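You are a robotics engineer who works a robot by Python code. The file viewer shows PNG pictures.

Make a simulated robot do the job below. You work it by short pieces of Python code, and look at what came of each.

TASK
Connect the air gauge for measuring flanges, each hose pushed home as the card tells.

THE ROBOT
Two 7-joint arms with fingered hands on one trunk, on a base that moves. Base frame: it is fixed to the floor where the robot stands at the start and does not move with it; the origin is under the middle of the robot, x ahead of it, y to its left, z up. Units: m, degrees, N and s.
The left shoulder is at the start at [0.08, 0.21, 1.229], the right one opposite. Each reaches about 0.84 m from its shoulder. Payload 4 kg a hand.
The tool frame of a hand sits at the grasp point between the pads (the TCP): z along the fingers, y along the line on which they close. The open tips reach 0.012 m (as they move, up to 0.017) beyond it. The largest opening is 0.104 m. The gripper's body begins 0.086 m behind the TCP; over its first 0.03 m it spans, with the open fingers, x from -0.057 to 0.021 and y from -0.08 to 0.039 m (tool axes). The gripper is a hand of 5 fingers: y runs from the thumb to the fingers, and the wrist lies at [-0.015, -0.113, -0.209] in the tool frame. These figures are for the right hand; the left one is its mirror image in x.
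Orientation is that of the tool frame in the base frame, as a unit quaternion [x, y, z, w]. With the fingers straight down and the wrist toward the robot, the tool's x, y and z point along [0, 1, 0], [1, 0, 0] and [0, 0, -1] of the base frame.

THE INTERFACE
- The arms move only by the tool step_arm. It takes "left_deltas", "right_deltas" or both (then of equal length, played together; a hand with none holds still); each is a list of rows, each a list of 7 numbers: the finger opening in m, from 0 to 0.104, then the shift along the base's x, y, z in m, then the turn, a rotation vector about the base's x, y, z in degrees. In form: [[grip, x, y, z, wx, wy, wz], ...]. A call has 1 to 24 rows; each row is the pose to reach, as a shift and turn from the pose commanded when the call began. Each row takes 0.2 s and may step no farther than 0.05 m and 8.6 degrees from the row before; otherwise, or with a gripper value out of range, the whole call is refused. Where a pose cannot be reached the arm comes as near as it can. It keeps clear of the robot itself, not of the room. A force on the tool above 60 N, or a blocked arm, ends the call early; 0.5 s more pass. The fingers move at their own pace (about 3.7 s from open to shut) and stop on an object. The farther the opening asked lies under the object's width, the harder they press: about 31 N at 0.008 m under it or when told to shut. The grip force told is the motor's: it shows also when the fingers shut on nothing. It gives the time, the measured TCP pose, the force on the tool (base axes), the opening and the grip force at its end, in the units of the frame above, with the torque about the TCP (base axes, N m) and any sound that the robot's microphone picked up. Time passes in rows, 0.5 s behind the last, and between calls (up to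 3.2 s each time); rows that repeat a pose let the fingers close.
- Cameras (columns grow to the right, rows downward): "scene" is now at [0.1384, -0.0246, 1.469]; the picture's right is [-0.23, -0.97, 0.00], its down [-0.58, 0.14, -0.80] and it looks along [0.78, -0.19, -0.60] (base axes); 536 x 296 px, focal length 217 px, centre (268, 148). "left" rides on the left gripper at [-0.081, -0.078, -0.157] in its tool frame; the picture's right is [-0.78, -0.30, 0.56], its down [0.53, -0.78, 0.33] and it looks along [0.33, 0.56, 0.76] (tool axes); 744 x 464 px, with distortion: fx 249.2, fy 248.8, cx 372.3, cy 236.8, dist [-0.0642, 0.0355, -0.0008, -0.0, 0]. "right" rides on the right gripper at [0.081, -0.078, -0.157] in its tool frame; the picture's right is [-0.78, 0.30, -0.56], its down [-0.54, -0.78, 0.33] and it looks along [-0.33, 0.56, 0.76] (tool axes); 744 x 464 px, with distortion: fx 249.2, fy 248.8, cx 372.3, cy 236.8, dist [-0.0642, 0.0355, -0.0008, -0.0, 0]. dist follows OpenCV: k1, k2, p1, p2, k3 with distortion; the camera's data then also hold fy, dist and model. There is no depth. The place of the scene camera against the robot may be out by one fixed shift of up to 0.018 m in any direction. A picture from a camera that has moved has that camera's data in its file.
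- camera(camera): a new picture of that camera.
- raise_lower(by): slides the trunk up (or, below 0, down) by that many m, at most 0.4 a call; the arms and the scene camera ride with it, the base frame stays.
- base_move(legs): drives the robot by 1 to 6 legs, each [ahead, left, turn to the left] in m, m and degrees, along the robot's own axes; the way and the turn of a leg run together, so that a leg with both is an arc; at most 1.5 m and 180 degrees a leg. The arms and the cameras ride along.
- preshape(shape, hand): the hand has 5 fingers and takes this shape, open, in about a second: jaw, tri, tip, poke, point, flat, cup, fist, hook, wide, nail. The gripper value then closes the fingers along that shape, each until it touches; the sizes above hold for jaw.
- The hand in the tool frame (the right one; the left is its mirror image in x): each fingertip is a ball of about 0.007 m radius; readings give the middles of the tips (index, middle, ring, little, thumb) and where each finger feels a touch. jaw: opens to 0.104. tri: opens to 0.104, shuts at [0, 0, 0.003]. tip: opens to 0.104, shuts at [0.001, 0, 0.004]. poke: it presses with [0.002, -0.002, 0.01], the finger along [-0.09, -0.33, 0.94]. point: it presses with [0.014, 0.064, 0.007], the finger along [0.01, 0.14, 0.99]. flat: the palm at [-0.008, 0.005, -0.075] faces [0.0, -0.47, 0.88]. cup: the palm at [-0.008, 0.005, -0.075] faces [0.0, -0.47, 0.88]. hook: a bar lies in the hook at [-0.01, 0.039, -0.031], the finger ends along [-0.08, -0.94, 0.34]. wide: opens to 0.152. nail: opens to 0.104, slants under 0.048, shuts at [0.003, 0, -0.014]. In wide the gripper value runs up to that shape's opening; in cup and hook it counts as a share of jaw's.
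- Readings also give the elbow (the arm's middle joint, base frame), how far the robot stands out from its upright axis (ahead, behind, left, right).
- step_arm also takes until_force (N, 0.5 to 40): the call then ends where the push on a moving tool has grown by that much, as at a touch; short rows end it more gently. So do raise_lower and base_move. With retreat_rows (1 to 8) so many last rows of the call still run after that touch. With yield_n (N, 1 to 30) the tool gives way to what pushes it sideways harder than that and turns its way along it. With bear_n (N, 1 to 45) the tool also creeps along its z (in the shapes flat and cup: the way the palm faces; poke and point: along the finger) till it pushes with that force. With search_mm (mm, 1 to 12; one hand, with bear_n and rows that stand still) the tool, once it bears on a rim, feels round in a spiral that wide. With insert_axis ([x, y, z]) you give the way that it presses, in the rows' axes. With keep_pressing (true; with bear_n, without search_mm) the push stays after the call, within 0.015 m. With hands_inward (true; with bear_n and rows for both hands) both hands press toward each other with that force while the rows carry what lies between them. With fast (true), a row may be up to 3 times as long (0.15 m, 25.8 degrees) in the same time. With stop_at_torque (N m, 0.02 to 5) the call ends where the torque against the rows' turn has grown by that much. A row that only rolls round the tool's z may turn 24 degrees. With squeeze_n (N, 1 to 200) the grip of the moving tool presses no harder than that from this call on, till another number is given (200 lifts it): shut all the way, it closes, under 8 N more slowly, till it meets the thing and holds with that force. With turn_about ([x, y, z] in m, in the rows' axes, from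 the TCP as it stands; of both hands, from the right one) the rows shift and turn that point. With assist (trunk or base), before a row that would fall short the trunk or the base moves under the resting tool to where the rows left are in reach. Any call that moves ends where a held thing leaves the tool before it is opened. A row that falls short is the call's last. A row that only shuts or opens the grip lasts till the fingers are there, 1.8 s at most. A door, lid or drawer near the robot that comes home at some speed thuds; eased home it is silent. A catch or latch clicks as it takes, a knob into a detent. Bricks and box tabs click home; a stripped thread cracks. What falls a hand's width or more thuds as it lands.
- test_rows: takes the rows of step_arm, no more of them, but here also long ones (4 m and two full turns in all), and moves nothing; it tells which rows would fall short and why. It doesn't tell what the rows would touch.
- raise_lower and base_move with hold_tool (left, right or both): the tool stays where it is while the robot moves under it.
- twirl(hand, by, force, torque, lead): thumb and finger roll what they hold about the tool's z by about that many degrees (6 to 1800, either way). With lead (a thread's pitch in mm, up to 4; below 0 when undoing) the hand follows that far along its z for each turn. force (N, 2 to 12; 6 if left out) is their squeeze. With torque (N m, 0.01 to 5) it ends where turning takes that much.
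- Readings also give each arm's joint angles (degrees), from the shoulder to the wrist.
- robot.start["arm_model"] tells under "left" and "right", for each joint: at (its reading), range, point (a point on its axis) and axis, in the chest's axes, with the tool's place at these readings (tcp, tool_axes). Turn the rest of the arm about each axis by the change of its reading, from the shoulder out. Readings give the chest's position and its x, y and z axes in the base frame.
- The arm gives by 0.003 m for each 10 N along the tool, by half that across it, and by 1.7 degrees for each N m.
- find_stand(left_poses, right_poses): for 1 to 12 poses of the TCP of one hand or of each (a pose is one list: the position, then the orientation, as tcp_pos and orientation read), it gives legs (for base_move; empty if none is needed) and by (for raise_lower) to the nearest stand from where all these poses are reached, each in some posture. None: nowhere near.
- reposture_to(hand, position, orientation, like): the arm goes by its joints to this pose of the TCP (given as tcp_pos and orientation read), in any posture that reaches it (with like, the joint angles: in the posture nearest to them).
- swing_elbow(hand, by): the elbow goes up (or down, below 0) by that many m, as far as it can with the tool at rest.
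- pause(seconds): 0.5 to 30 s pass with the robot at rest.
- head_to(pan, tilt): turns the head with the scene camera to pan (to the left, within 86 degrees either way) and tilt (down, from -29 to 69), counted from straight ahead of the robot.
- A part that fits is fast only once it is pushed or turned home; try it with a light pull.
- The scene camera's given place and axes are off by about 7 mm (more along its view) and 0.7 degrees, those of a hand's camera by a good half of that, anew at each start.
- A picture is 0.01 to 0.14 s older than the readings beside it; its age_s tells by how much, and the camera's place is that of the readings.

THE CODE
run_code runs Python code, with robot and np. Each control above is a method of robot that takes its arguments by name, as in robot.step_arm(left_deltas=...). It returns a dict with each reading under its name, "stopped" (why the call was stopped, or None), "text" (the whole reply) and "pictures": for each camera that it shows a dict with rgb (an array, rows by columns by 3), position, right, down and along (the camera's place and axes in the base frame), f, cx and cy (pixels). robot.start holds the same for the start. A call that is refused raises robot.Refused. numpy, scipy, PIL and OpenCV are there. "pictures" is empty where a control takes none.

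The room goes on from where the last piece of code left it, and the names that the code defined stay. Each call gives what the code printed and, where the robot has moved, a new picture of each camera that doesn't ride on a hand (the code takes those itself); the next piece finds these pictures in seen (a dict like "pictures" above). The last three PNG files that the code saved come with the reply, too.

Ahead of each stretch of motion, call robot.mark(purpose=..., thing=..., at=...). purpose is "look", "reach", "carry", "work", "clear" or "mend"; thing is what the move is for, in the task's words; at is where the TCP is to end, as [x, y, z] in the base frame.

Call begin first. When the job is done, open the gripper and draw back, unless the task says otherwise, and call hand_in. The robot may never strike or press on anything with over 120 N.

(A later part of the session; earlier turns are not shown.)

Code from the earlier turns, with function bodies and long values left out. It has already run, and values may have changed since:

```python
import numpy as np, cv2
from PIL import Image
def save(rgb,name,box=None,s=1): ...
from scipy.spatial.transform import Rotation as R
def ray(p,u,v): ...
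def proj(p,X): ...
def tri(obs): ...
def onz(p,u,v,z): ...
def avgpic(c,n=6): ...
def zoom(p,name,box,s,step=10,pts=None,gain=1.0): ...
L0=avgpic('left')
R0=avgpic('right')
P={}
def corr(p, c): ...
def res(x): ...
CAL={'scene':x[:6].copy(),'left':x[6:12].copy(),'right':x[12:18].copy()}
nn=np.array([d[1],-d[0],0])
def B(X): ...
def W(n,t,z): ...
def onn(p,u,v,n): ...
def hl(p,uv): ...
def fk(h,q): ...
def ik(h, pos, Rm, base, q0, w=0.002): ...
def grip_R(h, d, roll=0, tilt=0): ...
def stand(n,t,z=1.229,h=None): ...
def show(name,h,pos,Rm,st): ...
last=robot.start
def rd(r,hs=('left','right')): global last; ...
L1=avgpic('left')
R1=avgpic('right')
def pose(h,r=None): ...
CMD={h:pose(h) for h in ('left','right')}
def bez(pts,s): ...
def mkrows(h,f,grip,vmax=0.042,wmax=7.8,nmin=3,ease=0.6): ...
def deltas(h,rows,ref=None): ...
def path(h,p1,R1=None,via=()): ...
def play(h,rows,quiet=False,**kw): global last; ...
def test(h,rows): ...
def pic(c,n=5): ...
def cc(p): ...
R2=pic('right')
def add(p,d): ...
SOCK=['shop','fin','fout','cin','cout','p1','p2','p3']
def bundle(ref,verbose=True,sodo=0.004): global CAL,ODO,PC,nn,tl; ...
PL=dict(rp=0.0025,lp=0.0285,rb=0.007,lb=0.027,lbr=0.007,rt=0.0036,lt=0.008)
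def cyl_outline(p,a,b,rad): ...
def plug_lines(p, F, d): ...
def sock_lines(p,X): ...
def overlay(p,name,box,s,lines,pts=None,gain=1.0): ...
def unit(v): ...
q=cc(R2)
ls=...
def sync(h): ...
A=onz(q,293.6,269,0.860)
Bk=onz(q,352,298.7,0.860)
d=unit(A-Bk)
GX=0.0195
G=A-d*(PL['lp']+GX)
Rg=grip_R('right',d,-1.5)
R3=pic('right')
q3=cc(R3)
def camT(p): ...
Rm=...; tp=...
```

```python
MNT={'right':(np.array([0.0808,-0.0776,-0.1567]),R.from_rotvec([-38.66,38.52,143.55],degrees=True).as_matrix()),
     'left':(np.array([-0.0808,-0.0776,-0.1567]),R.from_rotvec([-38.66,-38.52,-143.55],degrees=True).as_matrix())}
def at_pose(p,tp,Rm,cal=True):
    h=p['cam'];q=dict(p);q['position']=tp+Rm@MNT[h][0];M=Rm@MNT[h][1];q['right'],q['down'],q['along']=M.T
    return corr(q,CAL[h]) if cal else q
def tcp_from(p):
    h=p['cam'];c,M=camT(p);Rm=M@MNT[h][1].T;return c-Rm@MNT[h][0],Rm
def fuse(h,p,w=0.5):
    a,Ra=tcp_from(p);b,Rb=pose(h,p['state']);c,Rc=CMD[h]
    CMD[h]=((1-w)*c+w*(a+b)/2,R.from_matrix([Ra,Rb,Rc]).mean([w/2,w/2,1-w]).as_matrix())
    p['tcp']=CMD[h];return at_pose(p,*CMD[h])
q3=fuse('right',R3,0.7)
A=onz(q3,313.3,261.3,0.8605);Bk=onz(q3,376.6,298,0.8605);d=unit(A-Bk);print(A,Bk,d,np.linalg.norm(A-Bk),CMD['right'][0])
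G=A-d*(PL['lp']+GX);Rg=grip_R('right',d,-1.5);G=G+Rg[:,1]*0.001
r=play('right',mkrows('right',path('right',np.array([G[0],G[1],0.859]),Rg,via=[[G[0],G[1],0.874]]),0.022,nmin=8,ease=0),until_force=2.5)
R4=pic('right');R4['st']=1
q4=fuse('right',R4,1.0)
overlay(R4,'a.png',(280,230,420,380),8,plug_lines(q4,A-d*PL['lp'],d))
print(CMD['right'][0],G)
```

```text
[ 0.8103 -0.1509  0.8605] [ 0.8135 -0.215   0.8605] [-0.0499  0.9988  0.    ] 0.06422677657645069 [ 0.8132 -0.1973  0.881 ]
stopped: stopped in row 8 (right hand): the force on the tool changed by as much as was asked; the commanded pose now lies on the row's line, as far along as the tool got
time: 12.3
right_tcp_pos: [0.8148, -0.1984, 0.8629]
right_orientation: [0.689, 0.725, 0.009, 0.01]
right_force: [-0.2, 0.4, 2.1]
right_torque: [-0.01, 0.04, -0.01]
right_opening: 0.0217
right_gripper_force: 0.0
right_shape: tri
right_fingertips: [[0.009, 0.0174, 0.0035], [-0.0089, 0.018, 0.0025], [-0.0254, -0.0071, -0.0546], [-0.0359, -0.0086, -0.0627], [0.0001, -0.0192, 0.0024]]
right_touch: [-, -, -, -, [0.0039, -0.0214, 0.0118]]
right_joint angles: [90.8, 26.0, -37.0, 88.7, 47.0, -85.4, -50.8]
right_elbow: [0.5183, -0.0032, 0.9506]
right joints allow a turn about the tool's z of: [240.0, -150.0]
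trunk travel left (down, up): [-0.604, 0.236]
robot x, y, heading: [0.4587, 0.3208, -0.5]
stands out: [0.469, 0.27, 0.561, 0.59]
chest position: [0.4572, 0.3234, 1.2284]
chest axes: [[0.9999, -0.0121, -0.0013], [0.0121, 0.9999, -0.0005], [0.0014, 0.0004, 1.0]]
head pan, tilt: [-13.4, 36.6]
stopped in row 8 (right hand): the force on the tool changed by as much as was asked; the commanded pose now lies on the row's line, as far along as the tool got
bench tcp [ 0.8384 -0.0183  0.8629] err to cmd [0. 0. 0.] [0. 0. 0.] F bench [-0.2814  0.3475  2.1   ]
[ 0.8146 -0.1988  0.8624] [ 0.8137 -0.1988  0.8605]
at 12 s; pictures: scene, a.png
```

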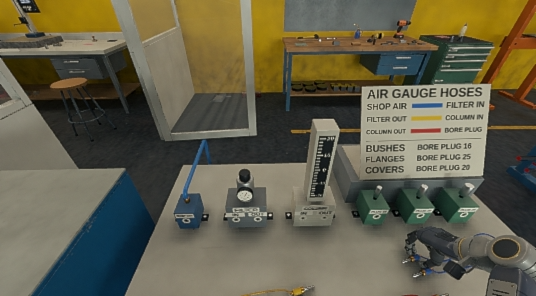

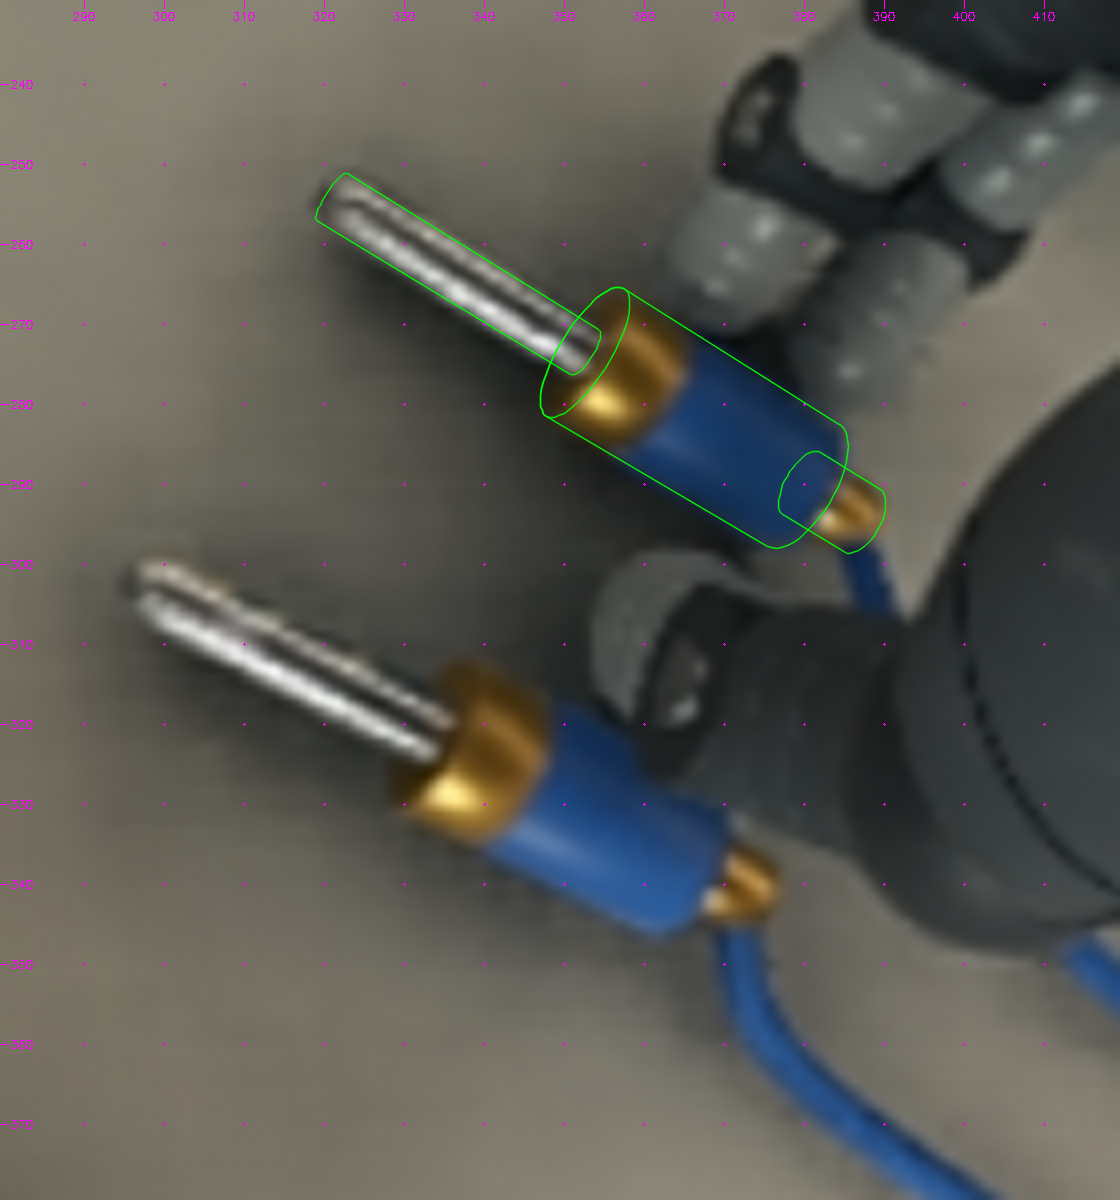

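```python
ZT=0.8503
p0=CMD['right'][0];Rg=grip_R('right',d,1.0)
pg=p0-d*0.0008-Rg[:,1]*0.0005;pg[2]=0.8622
rows=[(0.0,pg,Rg)]*5
r=play('right',rows)
R5=pic('right');R5['st']=1
robot.mark(purpose='carry',thing='blue hose, first end, to SHOP AIR',at=[float(v) for v in P['shop']-0.06*nn])
r=play('right',mkrows('right',path('right',pg+[0,0.004,0.045],Rg,via=[pg+[0,0,0.03]]),0.0,nmin=5))
R6=pic('right');R6['st']=1
zoom(R5,'a.png',(300,230,420,330),10)
zoom(R6,'b.png',(300,230,420,330),10)
```

```text
stopped: None
time: 14.5
right_tcp_pos: [0.8135, -0.1986, 0.8632]
right_orientation: [0.692, 0.722, -0.004, -0.004]
right_force: [-0.6, 0.0, 1.9]
right_mean force: [-0.12, -0.06, 1.0]
right_torque: [0.02, 0.0, 0.0]
right_opening: 0.0068
right_gripper_force: 24.9
right_shape: tri
right_fingertips: [[0.0085, 0.01, 0.0038], [-0.0092, 0.011, 0.0029], [-0.0246, -0.0061, -0.0661], [-0.037, -0.006, -0.07], [0.0004, -0.0114, 0.0032]]
right_touch: [[0.0069, 0.0057, 0.0052], [-0.0065, 0.007, 0.0044], -, -, [0.0002, -0.0067, 0.0034]]
right_joint angles: [90.0, 27.2, -37.5, 88.3, 45.5, -86.1, -48.9]
right_elbow: [0.5203, -0.0092, 0.9553]
right joints allow a turn about the tool's z of: [130.0, -150.0]
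trunk travel left (down, up): [-0.604, 0.236]
robot x, y, heading: [0.4587, 0.3208, -0.5]
stands out: [0.469, 0.27, 0.561, 0.59]
chest position: [0.4571, 0.3233, 1.2284]
chest axes: [[0.9999, -0.0121, -0.0013], [0.0121, 0.9999, -0.0004], [0.0013, 0.0003, 1.0]]
head pan, tilt: [-13.4, 36.6]
bench tcp [ 0.8372 -0.0188  0.8632] err to cmd [-0.6186  1.0446  1.    ] [ 0.03   -0.351  -0.4286] F bench [-0.5859 -0.1292  1.9   ]
stopped: None
time: 16.0
right_tcp_pos: [0.8127, -0.1944, 0.9052]
right_orientation: [0.692, 0.722, -0.004, -0.005]
right_force: [-0.2, 1.0, -0.8]
right_torque: [0.0, 0.02, 0.02]
right_opening: 0.0057
right_gripper_force: 21.5
right_shape: tri
right_fingertips: [[0.0085, 0.01, 0.0038], [-0.0088, 0.0103, 0.0037], [-0.025, -0.0038, -0.0657], [-0.0372, -0.0058, -0.0705], [0.0004, -0.0114, 0.0032]]
right_touch: [[0.0082, 0.006, 0.0059], [-0.0063, 0.0059, 0.0053], -, -, [0.001, -0.0072, 0.0039]]
right_joint angles: [88.6, 30.9, -35.8, 92.9, 47.1, -92.0, -43.3]
right_elbow: [0.5254, -0.0283, 0.9645]
right joints allow a turn about the tool's z of: [120.0, -150.0]
trunk travel left (down, up): [-0.604, 0.236]
robot x, y, heading: [0.4587, 0.3208, -0.5]
stands out: [0.469, 0.27, 0.561, 0.586]
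chest position: [0.4574, 0.323, 1.2284]
chest axes: [[0.9999, -0.0121, -0.0015], [0.0121, 0.9999, -0.0001], [0.0015, 0.0001, 1.0]]
head pan, tilt: [-13.4, 36.6]
bench tcp [ 0.8355 -0.0148  0.9052] err to cmd [-1.4186  1.2446 -2.    ] [ 0.1089 -0.2679 -0.4293] F bench [-0.4107  0.9335 -0.8   ]
at 16 s; pictures: scene, a.png, b.png
```

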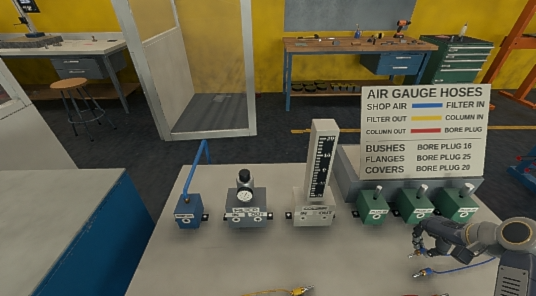

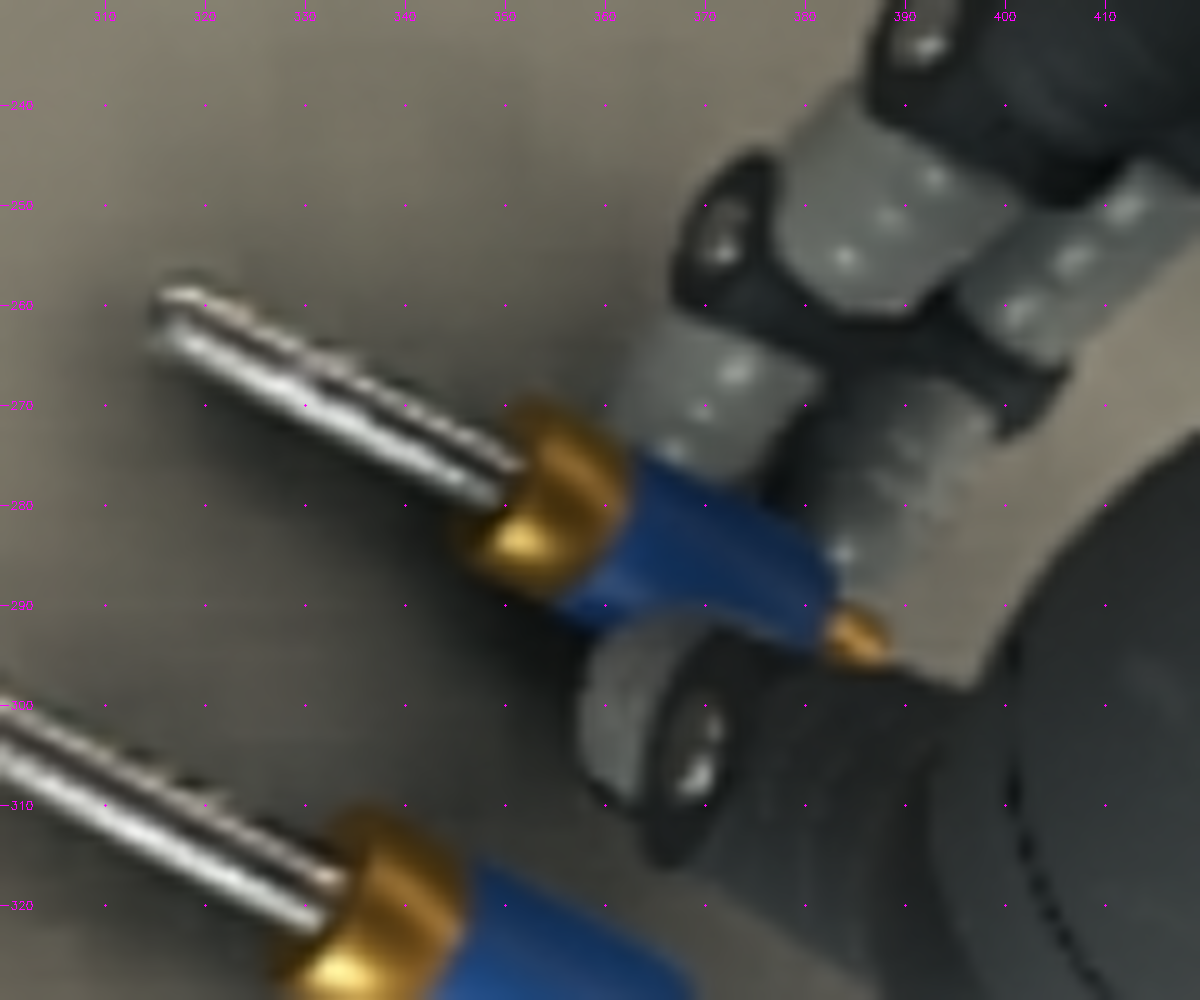

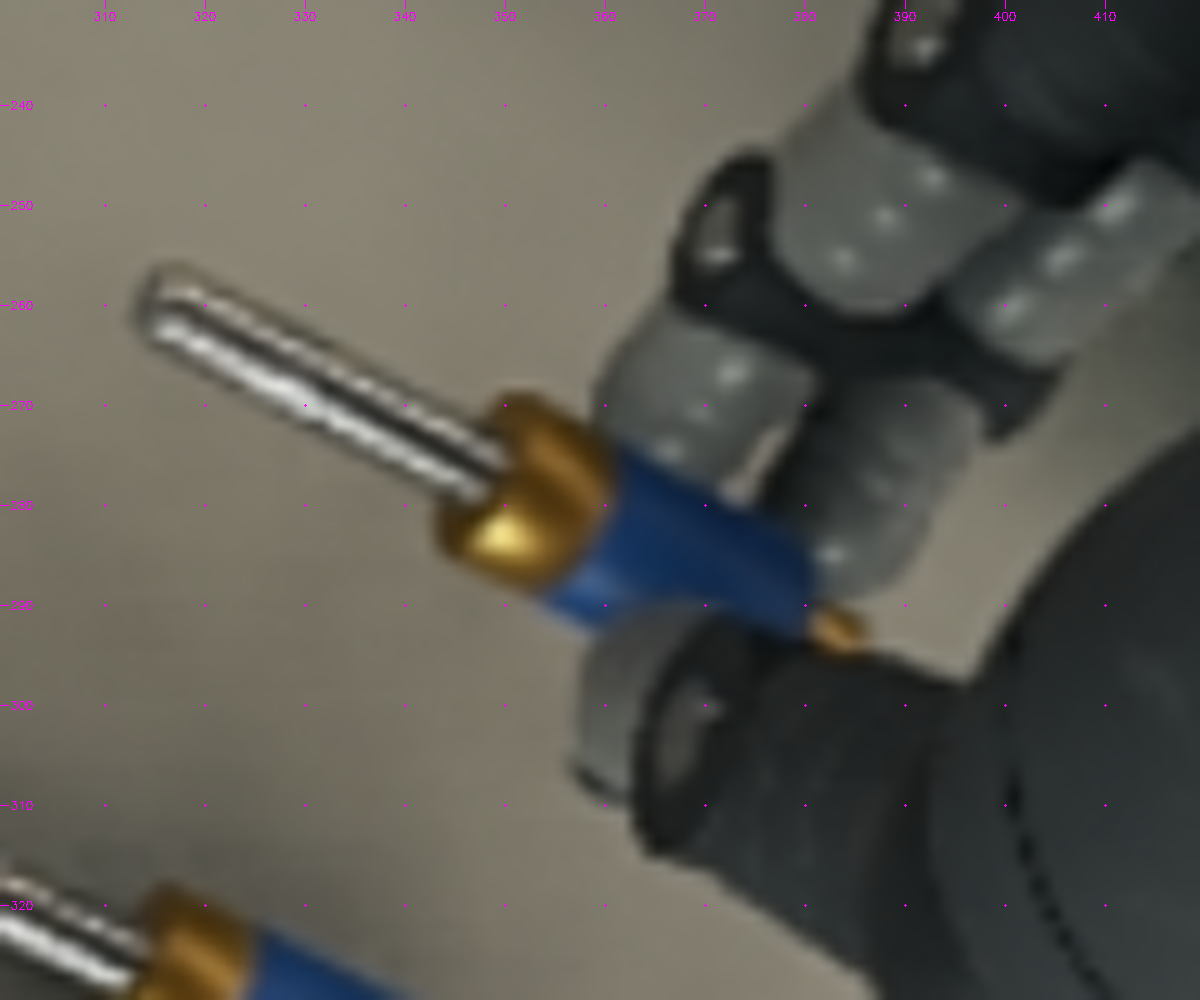

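```python
R7=pic('right');R7['st']=1
zoom(R7,'b.png',(300,230,420,330),10)
S3=pic('scene');zoom(S3,'a.png',(380,200,520,296),9)
```

```text
at 16 s; pictures: b.png, a.png
```

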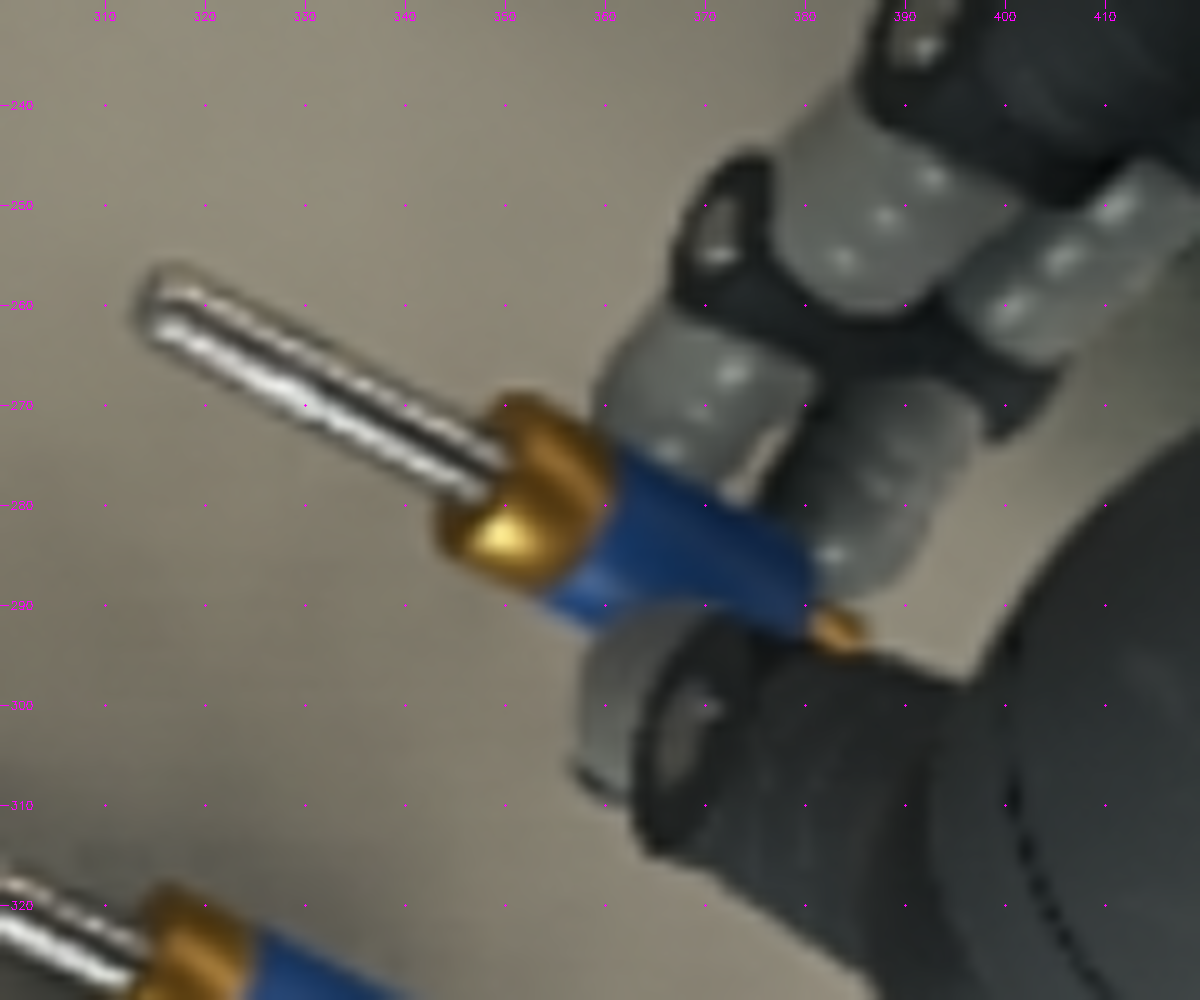

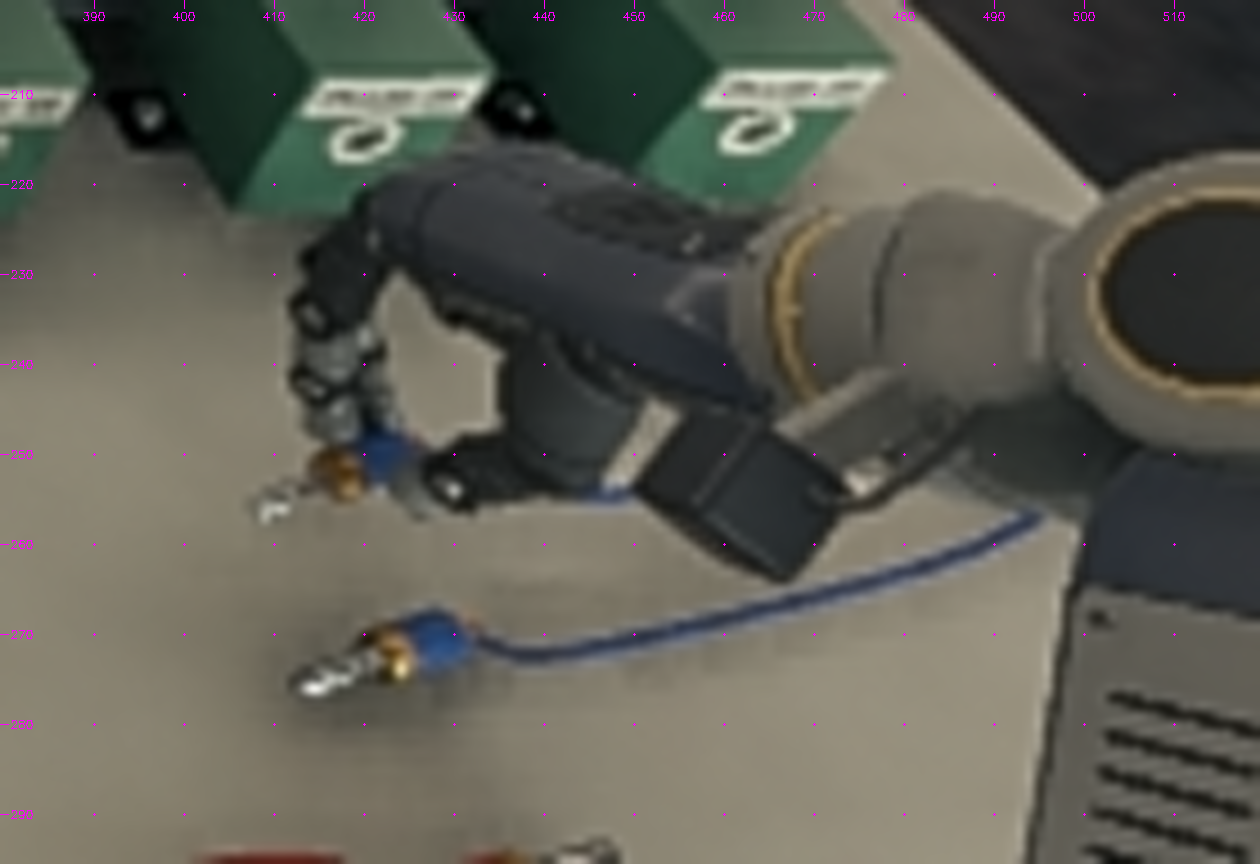

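```python
BOX={'tower':((0.966,1.03),(0.228,0.288),(0.95,1.22)),'reg':((0.951,1.025),(0.438,0.498),(0.95,1.055)),
'filter':((0.95,1.03),(0.405,0.53),(0.85,0.957)),'col':((0.95,1.03),(0.195,0.32),(0.85,0.957)),'shop':((0.95,1.03),(0.626,0.69),(0.85,0.932)),
'pipe':((0.98,1.3),(0.648,0.668),(0.93,0.985)),'g1':((0.95,1.03),(0.026,0.09),(0.85,0.932)),'g2':((0.95,1.03),(-0.113,-0.05),(0.85,0.932)),'g3':((0.95,1.03),(-0.253,-0.19),(0.85,0.932)),
'pin1':((0.98,1.0),(0.048,0.068),(0.93,0.99)),'pin2':((0.978,1.002),(-0.093,-0.07),(0.93,0.99)),'pin3':((0.975,1.005),(-0.236,-0.207),(0.93,0.99)),
'card0':((1.045,1.25),(-0.33,0.125),(0.85,1.02)),'card1':((1.085,1.25),(-0.33,0.1),(1.02,1.1)),'card2':((1.135,1.25),(-0.33,0.1),(1.1,1.23)),
'bench':((0.583,1.28),(-0.38,0.78),(0.81,0.8505)),'cab':((0.45,1.1),(0.885,1.4),(0,1.0))}
def bdist(X,r):
    b=B(X);best=(9,None)
    for k,bx in BOX.items():
        dd=np.linalg.norm([max(lo-v,0,v-hi) for v,(lo,hi) in zip(b,bx)])-r
        if dd<best[0]:best=(dd,k)
    return best
def cur_stand():
    c=last['chest position'];a=last['chest axes'][0];return (c[0],c[1],np.degrees(np.arctan2(a[1],a[0])),c[2])
def check(h,rows,st=None,q0=None,show=False):
    st=st or cur_stand();q_=np.array(last[h+'_joint angles']) if q0 is None else q0;worst={}
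    for i,(g,p,Rm) in enumerate(rows):
        q_,ep,er,pts=ik(h,p,Rm,st,q_);sg=1 if h=='right' else -1
        parts={'cam':(p+Rm@(MNT[h][0]-0.012*MNT[h][1][:,2]),0.033),'wrist':(pts[6],0.045),'w6':(pts[5],0.06),'fore':((pts[5]+pts[3])/2,0.06),'elbow':(pts[3],0.07),
               'palm':(p+Rm@[-0.015*sg,-0.045,-0.12],0.037),'knuckle':(p+Rm@[0.012*sg,0.025,-0.07],0.011)}
        if show:print(i,B(p),q_.round(0),round(ep,3))
        for k,(X,r_) in parts.items():
            dd,o=bdist(X,r_)
            if k not in worst or dd<worst[k][0]:worst[k]=(round(dd,3),o,i)
    print(worst,'q',q_.round(0),round(ep,3));return q_
NF=float(np.mean([P[k]@nn for k in SOCK]))
fuse('right',R6,0.6)
Rins=grip_R('right',nn,45)
p1=W(NF-0.12,B(P['shop'])[1],0.897)
rows=mkrows('right',path('right',p1,Rins,via=[W(0.825,0.2,0.925),W(0.81,0.5,0.92)]),0.0,vmax=0.035)
check('right',rows,show=True);test('right',rows)
check('right',[(0,P['shop']-0.02*nn,Rins)],q0=np.array([-11,65,-45,37,45,-87,142.]))
```

```text
0 [ 0.8358 -0.0053  0.9072] [ 88.  30. -36.  95.  45. -92. -40.] 0.0
1 [0.8351 0.0084 0.9083] [ 87.  29. -37.  97.  43. -93. -36.] 0.0
2 [0.8342 0.025  0.9095] [ 86.  27. -38. 100.  41. -94. -31.] 0.0
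3 [0.8332 0.0444 0.9108] [ 85.  25. -39. 103.  38. -95. -26.] 0.0
4 [0.8321 0.0663 0.9121] [ 83.  23. -40. 106.  35. -96. -19.] 0.0
5 [0.8309 0.0907 0.9133] [ 81.  21. -41. 110.  31. -97. -12.] 0.0
6 [0.8296 0.1173 0.9145] [ 78.  20. -43. 113.  27. -98.  -5.] 0.0
7 [0.8283 0.1459 0.9156] [  74.   18.  -44.  115.   23. -100.    4.] 0.0
8 [0.827  0.1763 0.9164] [  70.   18.  -46.  117.   20. -102.   14.] 0.0
9 [0.8256 0.2081 0.9171] [  64.   18.  -48.  118.   16. -104.   24.] 0.0
10 [0.8244 0.241  0.9176] [  58.   18.  -49.  118.   13. -106.   35.] 0.0
11 [0.8232 0.2746 0.9177] [  51.   20.  -50.  118.   12. -109.   47.] 0.0
12 [0.8222 0.3086 0.9176] [  44.   22.  -50.  116.   11. -111.   59.] 0.0
13 [0.8213 0.3427 0.9173] [  36.   24.  -50.  113.   11. -113.   70.] 0.0
14 [0.8206 0.3763 0.9167] [  34.   30.  -57.  110.   18. -113.   86.] 0.0
15 [0.8202 0.4092 0.9158] [  28.   34.  -58.  107.   22. -113.   98.] 0.0
16 [0.82   0.441  0.9146] [  21.   37.  -56.  102.   24. -113.  107.] 0.0
17 [0.82   0.4714 0.9133] [  14.   38.  -53.   98.   25. -113.  115.] 0.0
18 [0.8203 0.5001 0.9118] [   8.   40.  -50.   93.   26. -112.  122.] 0.0
19 [0.8208 0.5269 0.9101] [   3.   42.  -48.   89.   28. -110.  128.] 0.0
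20 [0.8216 0.5515 0.9083] [  -1.   44.  -46.   84.   29. -109.  133.] 0.0
21 [0.8225 0.5739 0.9065] [  -5.   45.  -44.   80.   30. -107.  138.] 0.0
22 [0.8236 0.5939 0.9046] [  -9.   47.  -42.   76.   30. -105.  142.] 0.0
23 [0.8247 0.6114 0.9028] [ -12.   48.  -41.   72.   31. -103.  146.] 0.0
24 [0.8259 0.6265 0.9011] [ -14.   49.  -40.   69.   32. -102.  149.] 0.0
25 [0.8271 0.6392 0.8995] [ -16.   50.  -39.   66.   32. -100.  151.] 0.0
26 [0.8282 0.6495 0.8981] [-18.  51. -38.  63.  33. -99. 153.] 0.0
27 [0.8291 0.6574 0.897 ] [-19.  52. -37.  61.  33. -98. 154.] 0.0
{'cam': (np.float64(0.051), 'reg', 19), 'wrist': (np.float64(0.105), 'reg', 21), 'w6': (np.float64(0.114), 'reg', 23), 'fore': (np.float64(0.127), 'bench', 4), 'elbow': (np.float64(0.025), 'bench', 12), 'palm': (np.float64(0.107), 'reg', 20), 'knuckle': (np.float64(0.067), 'bench', 27)} q [-19.  52. -37.  61.  33. -98. 154.] 0.0
28 rows; every row is in reach
right fingertips at the last pose, as now bent (base frame): [[0.958, 0.458, 0.888], [0.941, 0.461, 0.889], [0.917, 0.426, 0.948], [0.905, 0.427, 0.953], [0.953, 0.474, 0.905]]
{'cam': (np.float64(0.068), 'pipe', 0), 'wrist': (np.float64(0.063), 'reg', 0), 'w6': (np.float64(0.061), 'reg', 0), 'fore': (np.float64(0.077), 'reg', 0), 'elbow': (np.float64(0.164), 'tower', 0), 'palm': (np.float64(0.047), 'pipe', 0), 'knuckle': (np.float64(0.026), 'shop', 0)} q [-18.  68. -45.  32.  46. -85. 142.] 0.0
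at 16 s; pictures: scene
```

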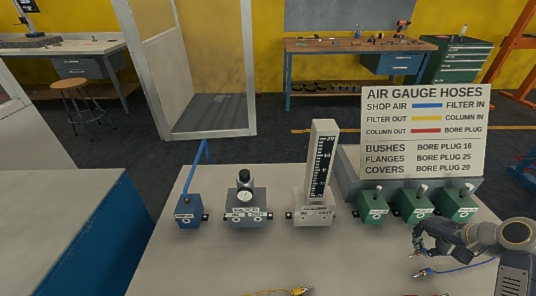

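```python
r=robot.raise_lower(by=0.04);last=r
sync('right');sync('left');print(r['right_opening'],r['right_gripper_force'],r['right_touch'],r['chest position'])
rows=mkrows('right',path('right',p1,Rins,via=[W(0.83,0.2,0.945),W(0.815,0.5,0.925)]),0.0,vmax=0.04)
print(len(rows))
r=play('right',rows,squeeze_n=15)
R8=pic('right');L2=pic('left');S4=pic('scene')
for p in (R8,L2,S4):p['st']=1
save(R8['rgb'],'a.png',None,1.8);zoom(L2,'b.png',(480,80,744,300),5);save(S4['rgb'],'c.png',(130,130,500,296),3.7)
```

```text
0.0057 21.7 [[0.0083, 0.0057, 0.0044], [-0.0059, 0.0066, 0.0057], None, None, [0.0006, -0.0064, 0.0049]] [0.4589, 0.3227, 1.2678]
24
stopped: None
time: 23.2
right_tcp_pos: [0.9501, 0.4652, 0.8986]
right_orientation: [0.917, -0.1, 0.04, -0.384]
right_force: [0.0, -0.2, -0.8]
right_torque: [-0.03, -0.03, 0.02]
right_opening: 0.0036
right_gripper_force: 11.0
right_shape: tri
right_fingertips: [[0.01, 0.0086, 0.005], [-0.009, 0.0102, 0.0043], [-0.0243, -0.0038, -0.0649], [-0.0372, -0.0058, -0.0705], [-0.0024, -0.0117, 0.0031]]
right_touch: [[0.0088, 0.0041, 0.0051], [-0.0077, 0.0059, 0.005], -, -, [0.0003, -0.0062, 0.0053]]
right_joint angles: [-21.5, 46.8, -31.2, 60.1, 26.9, -94.1, 151.1]
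right_elbow: [0.732, 0.1724, 1.0524]
right joints allow a turn about the tool's z of: [50.0, -360.0]
trunk travel left (down, up): [-0.644, 0.196]
robot x, y, heading: [0.4587, 0.3208, -0.5]
stands out: [0.516, 0.27, 0.563, 0.292]
chest position: [0.4591, 0.3254, 1.2682]
chest axes: [[0.9999, -0.0121, -0.0022], [0.0121, 0.9999, -0.0017], [0.0023, 0.0017, 1.0]]
head pan, tilt: [-13.4, 36.6]
bench tcp [0.8276 0.6589 0.8986] err to cmd [-1.1449  1.755   1.6   ] [0.4548 0.1018 0.0708] F bench [ 0.0431 -0.1953 -0.8   ]
at 26 s; pictures: scene, a.png, b.png, c.png
```

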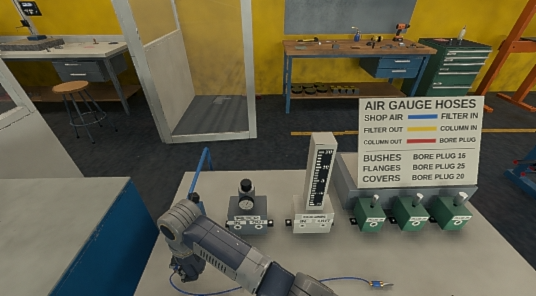

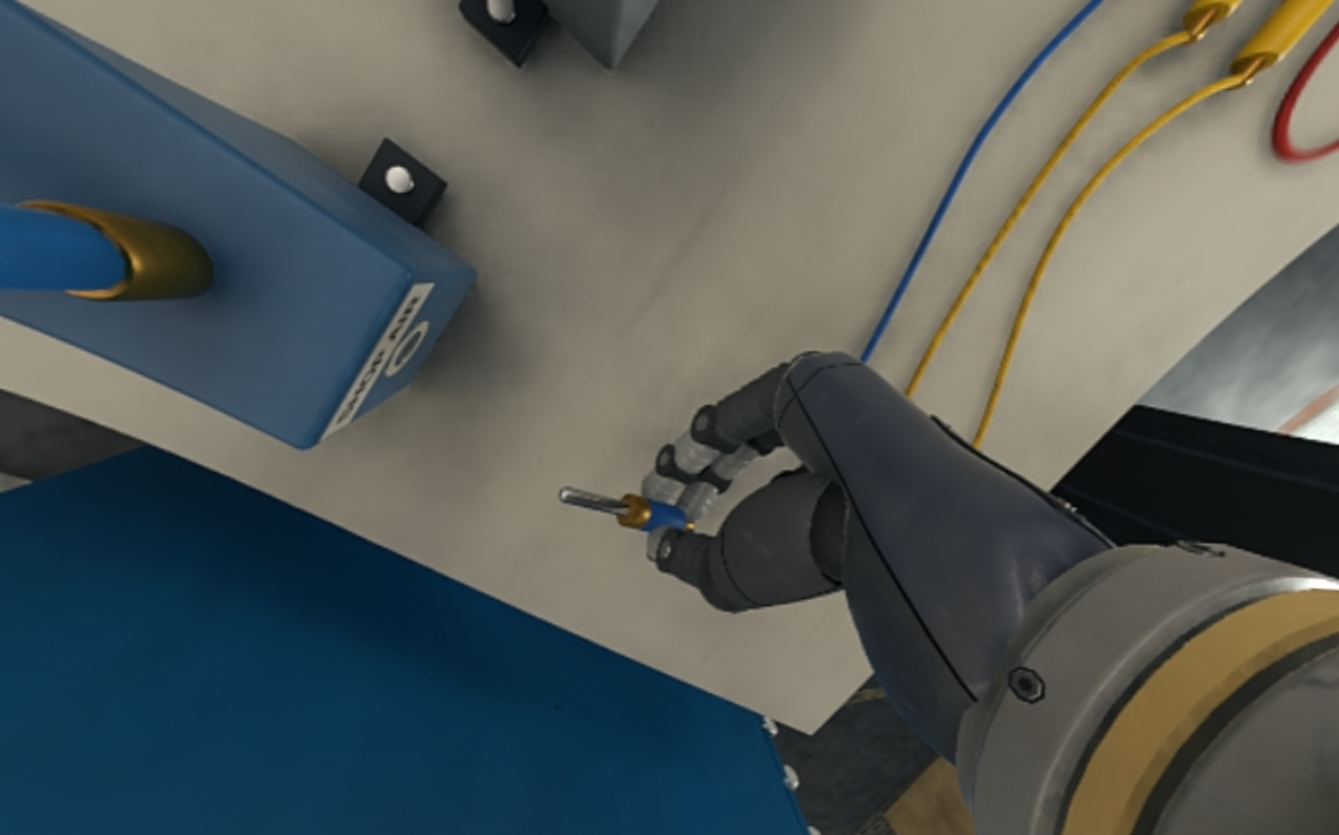

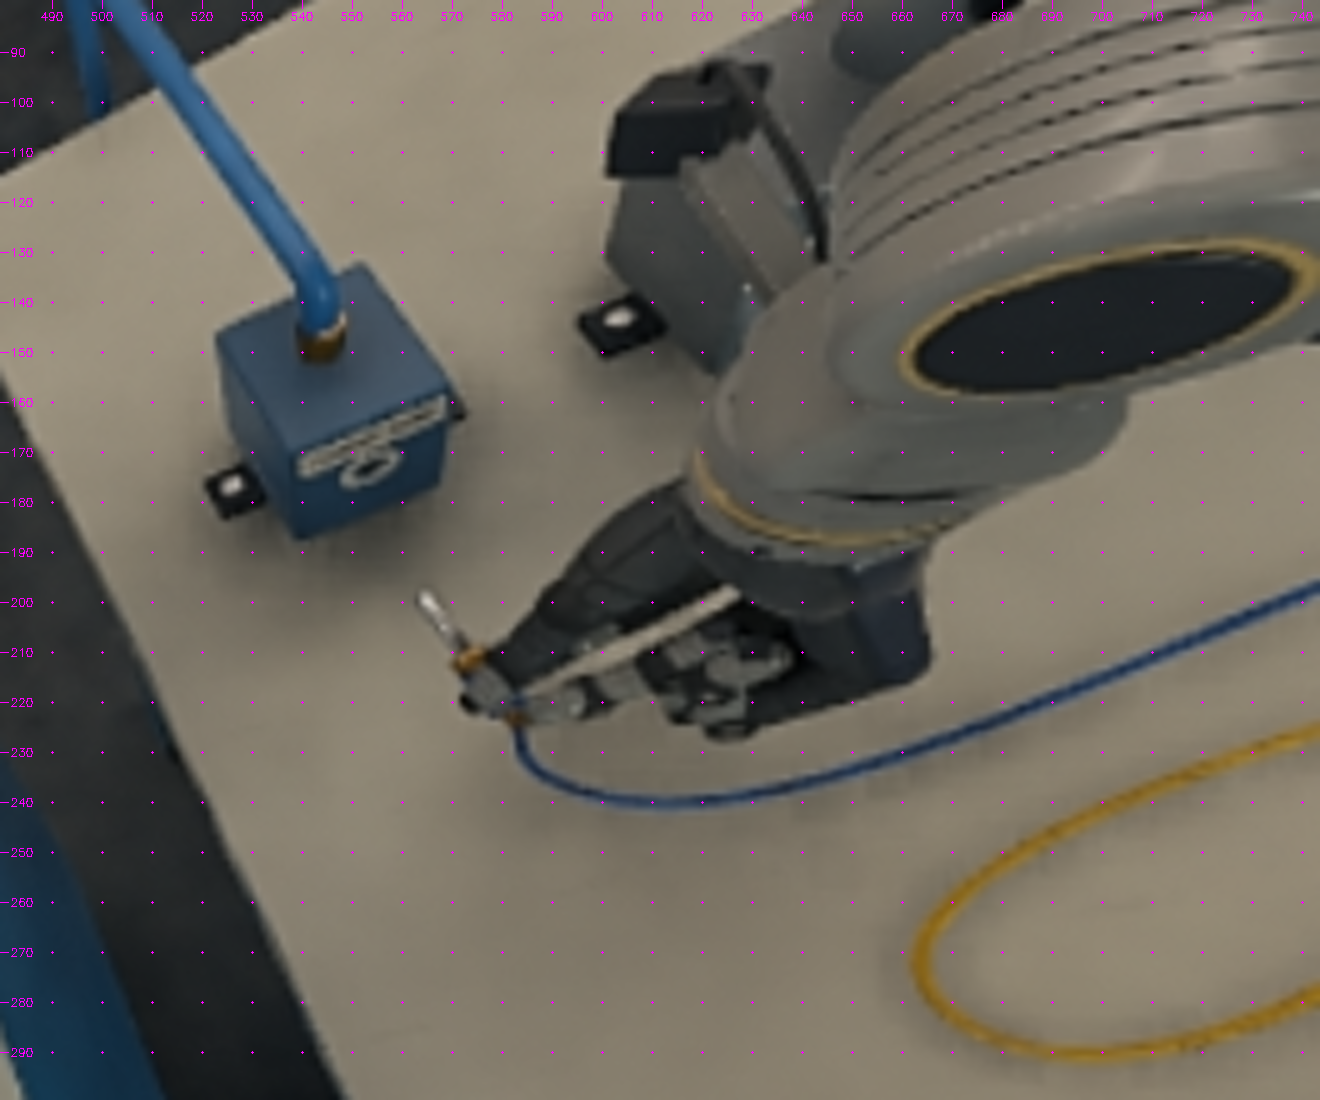

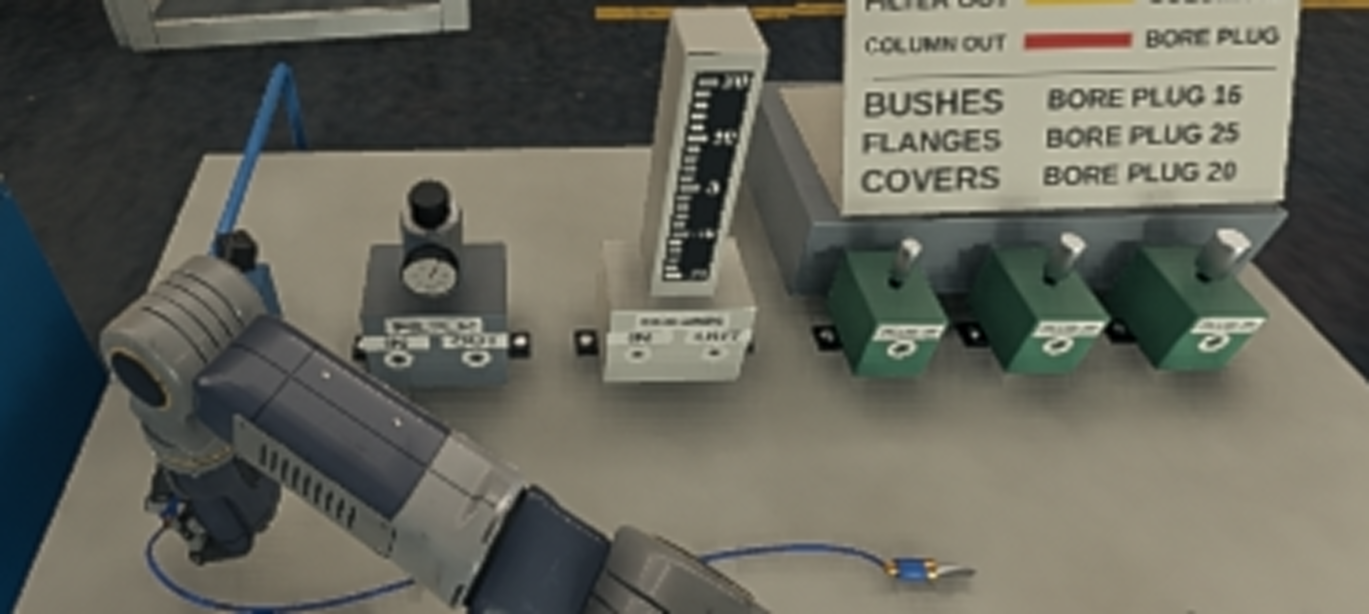

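```python
R8=pic('right');L2=pic('left')
for p in (R8,L2):p['st']=1
zoom(R8,'a.png',(295,230,420,330),10)
zoom(R8,'b.png',(160,80,280,260),7)
zoom(L2,'c.png',(515,150,605,235),14)
```

```text
at 30 s; pictures: a.png, b.png, c.png
```

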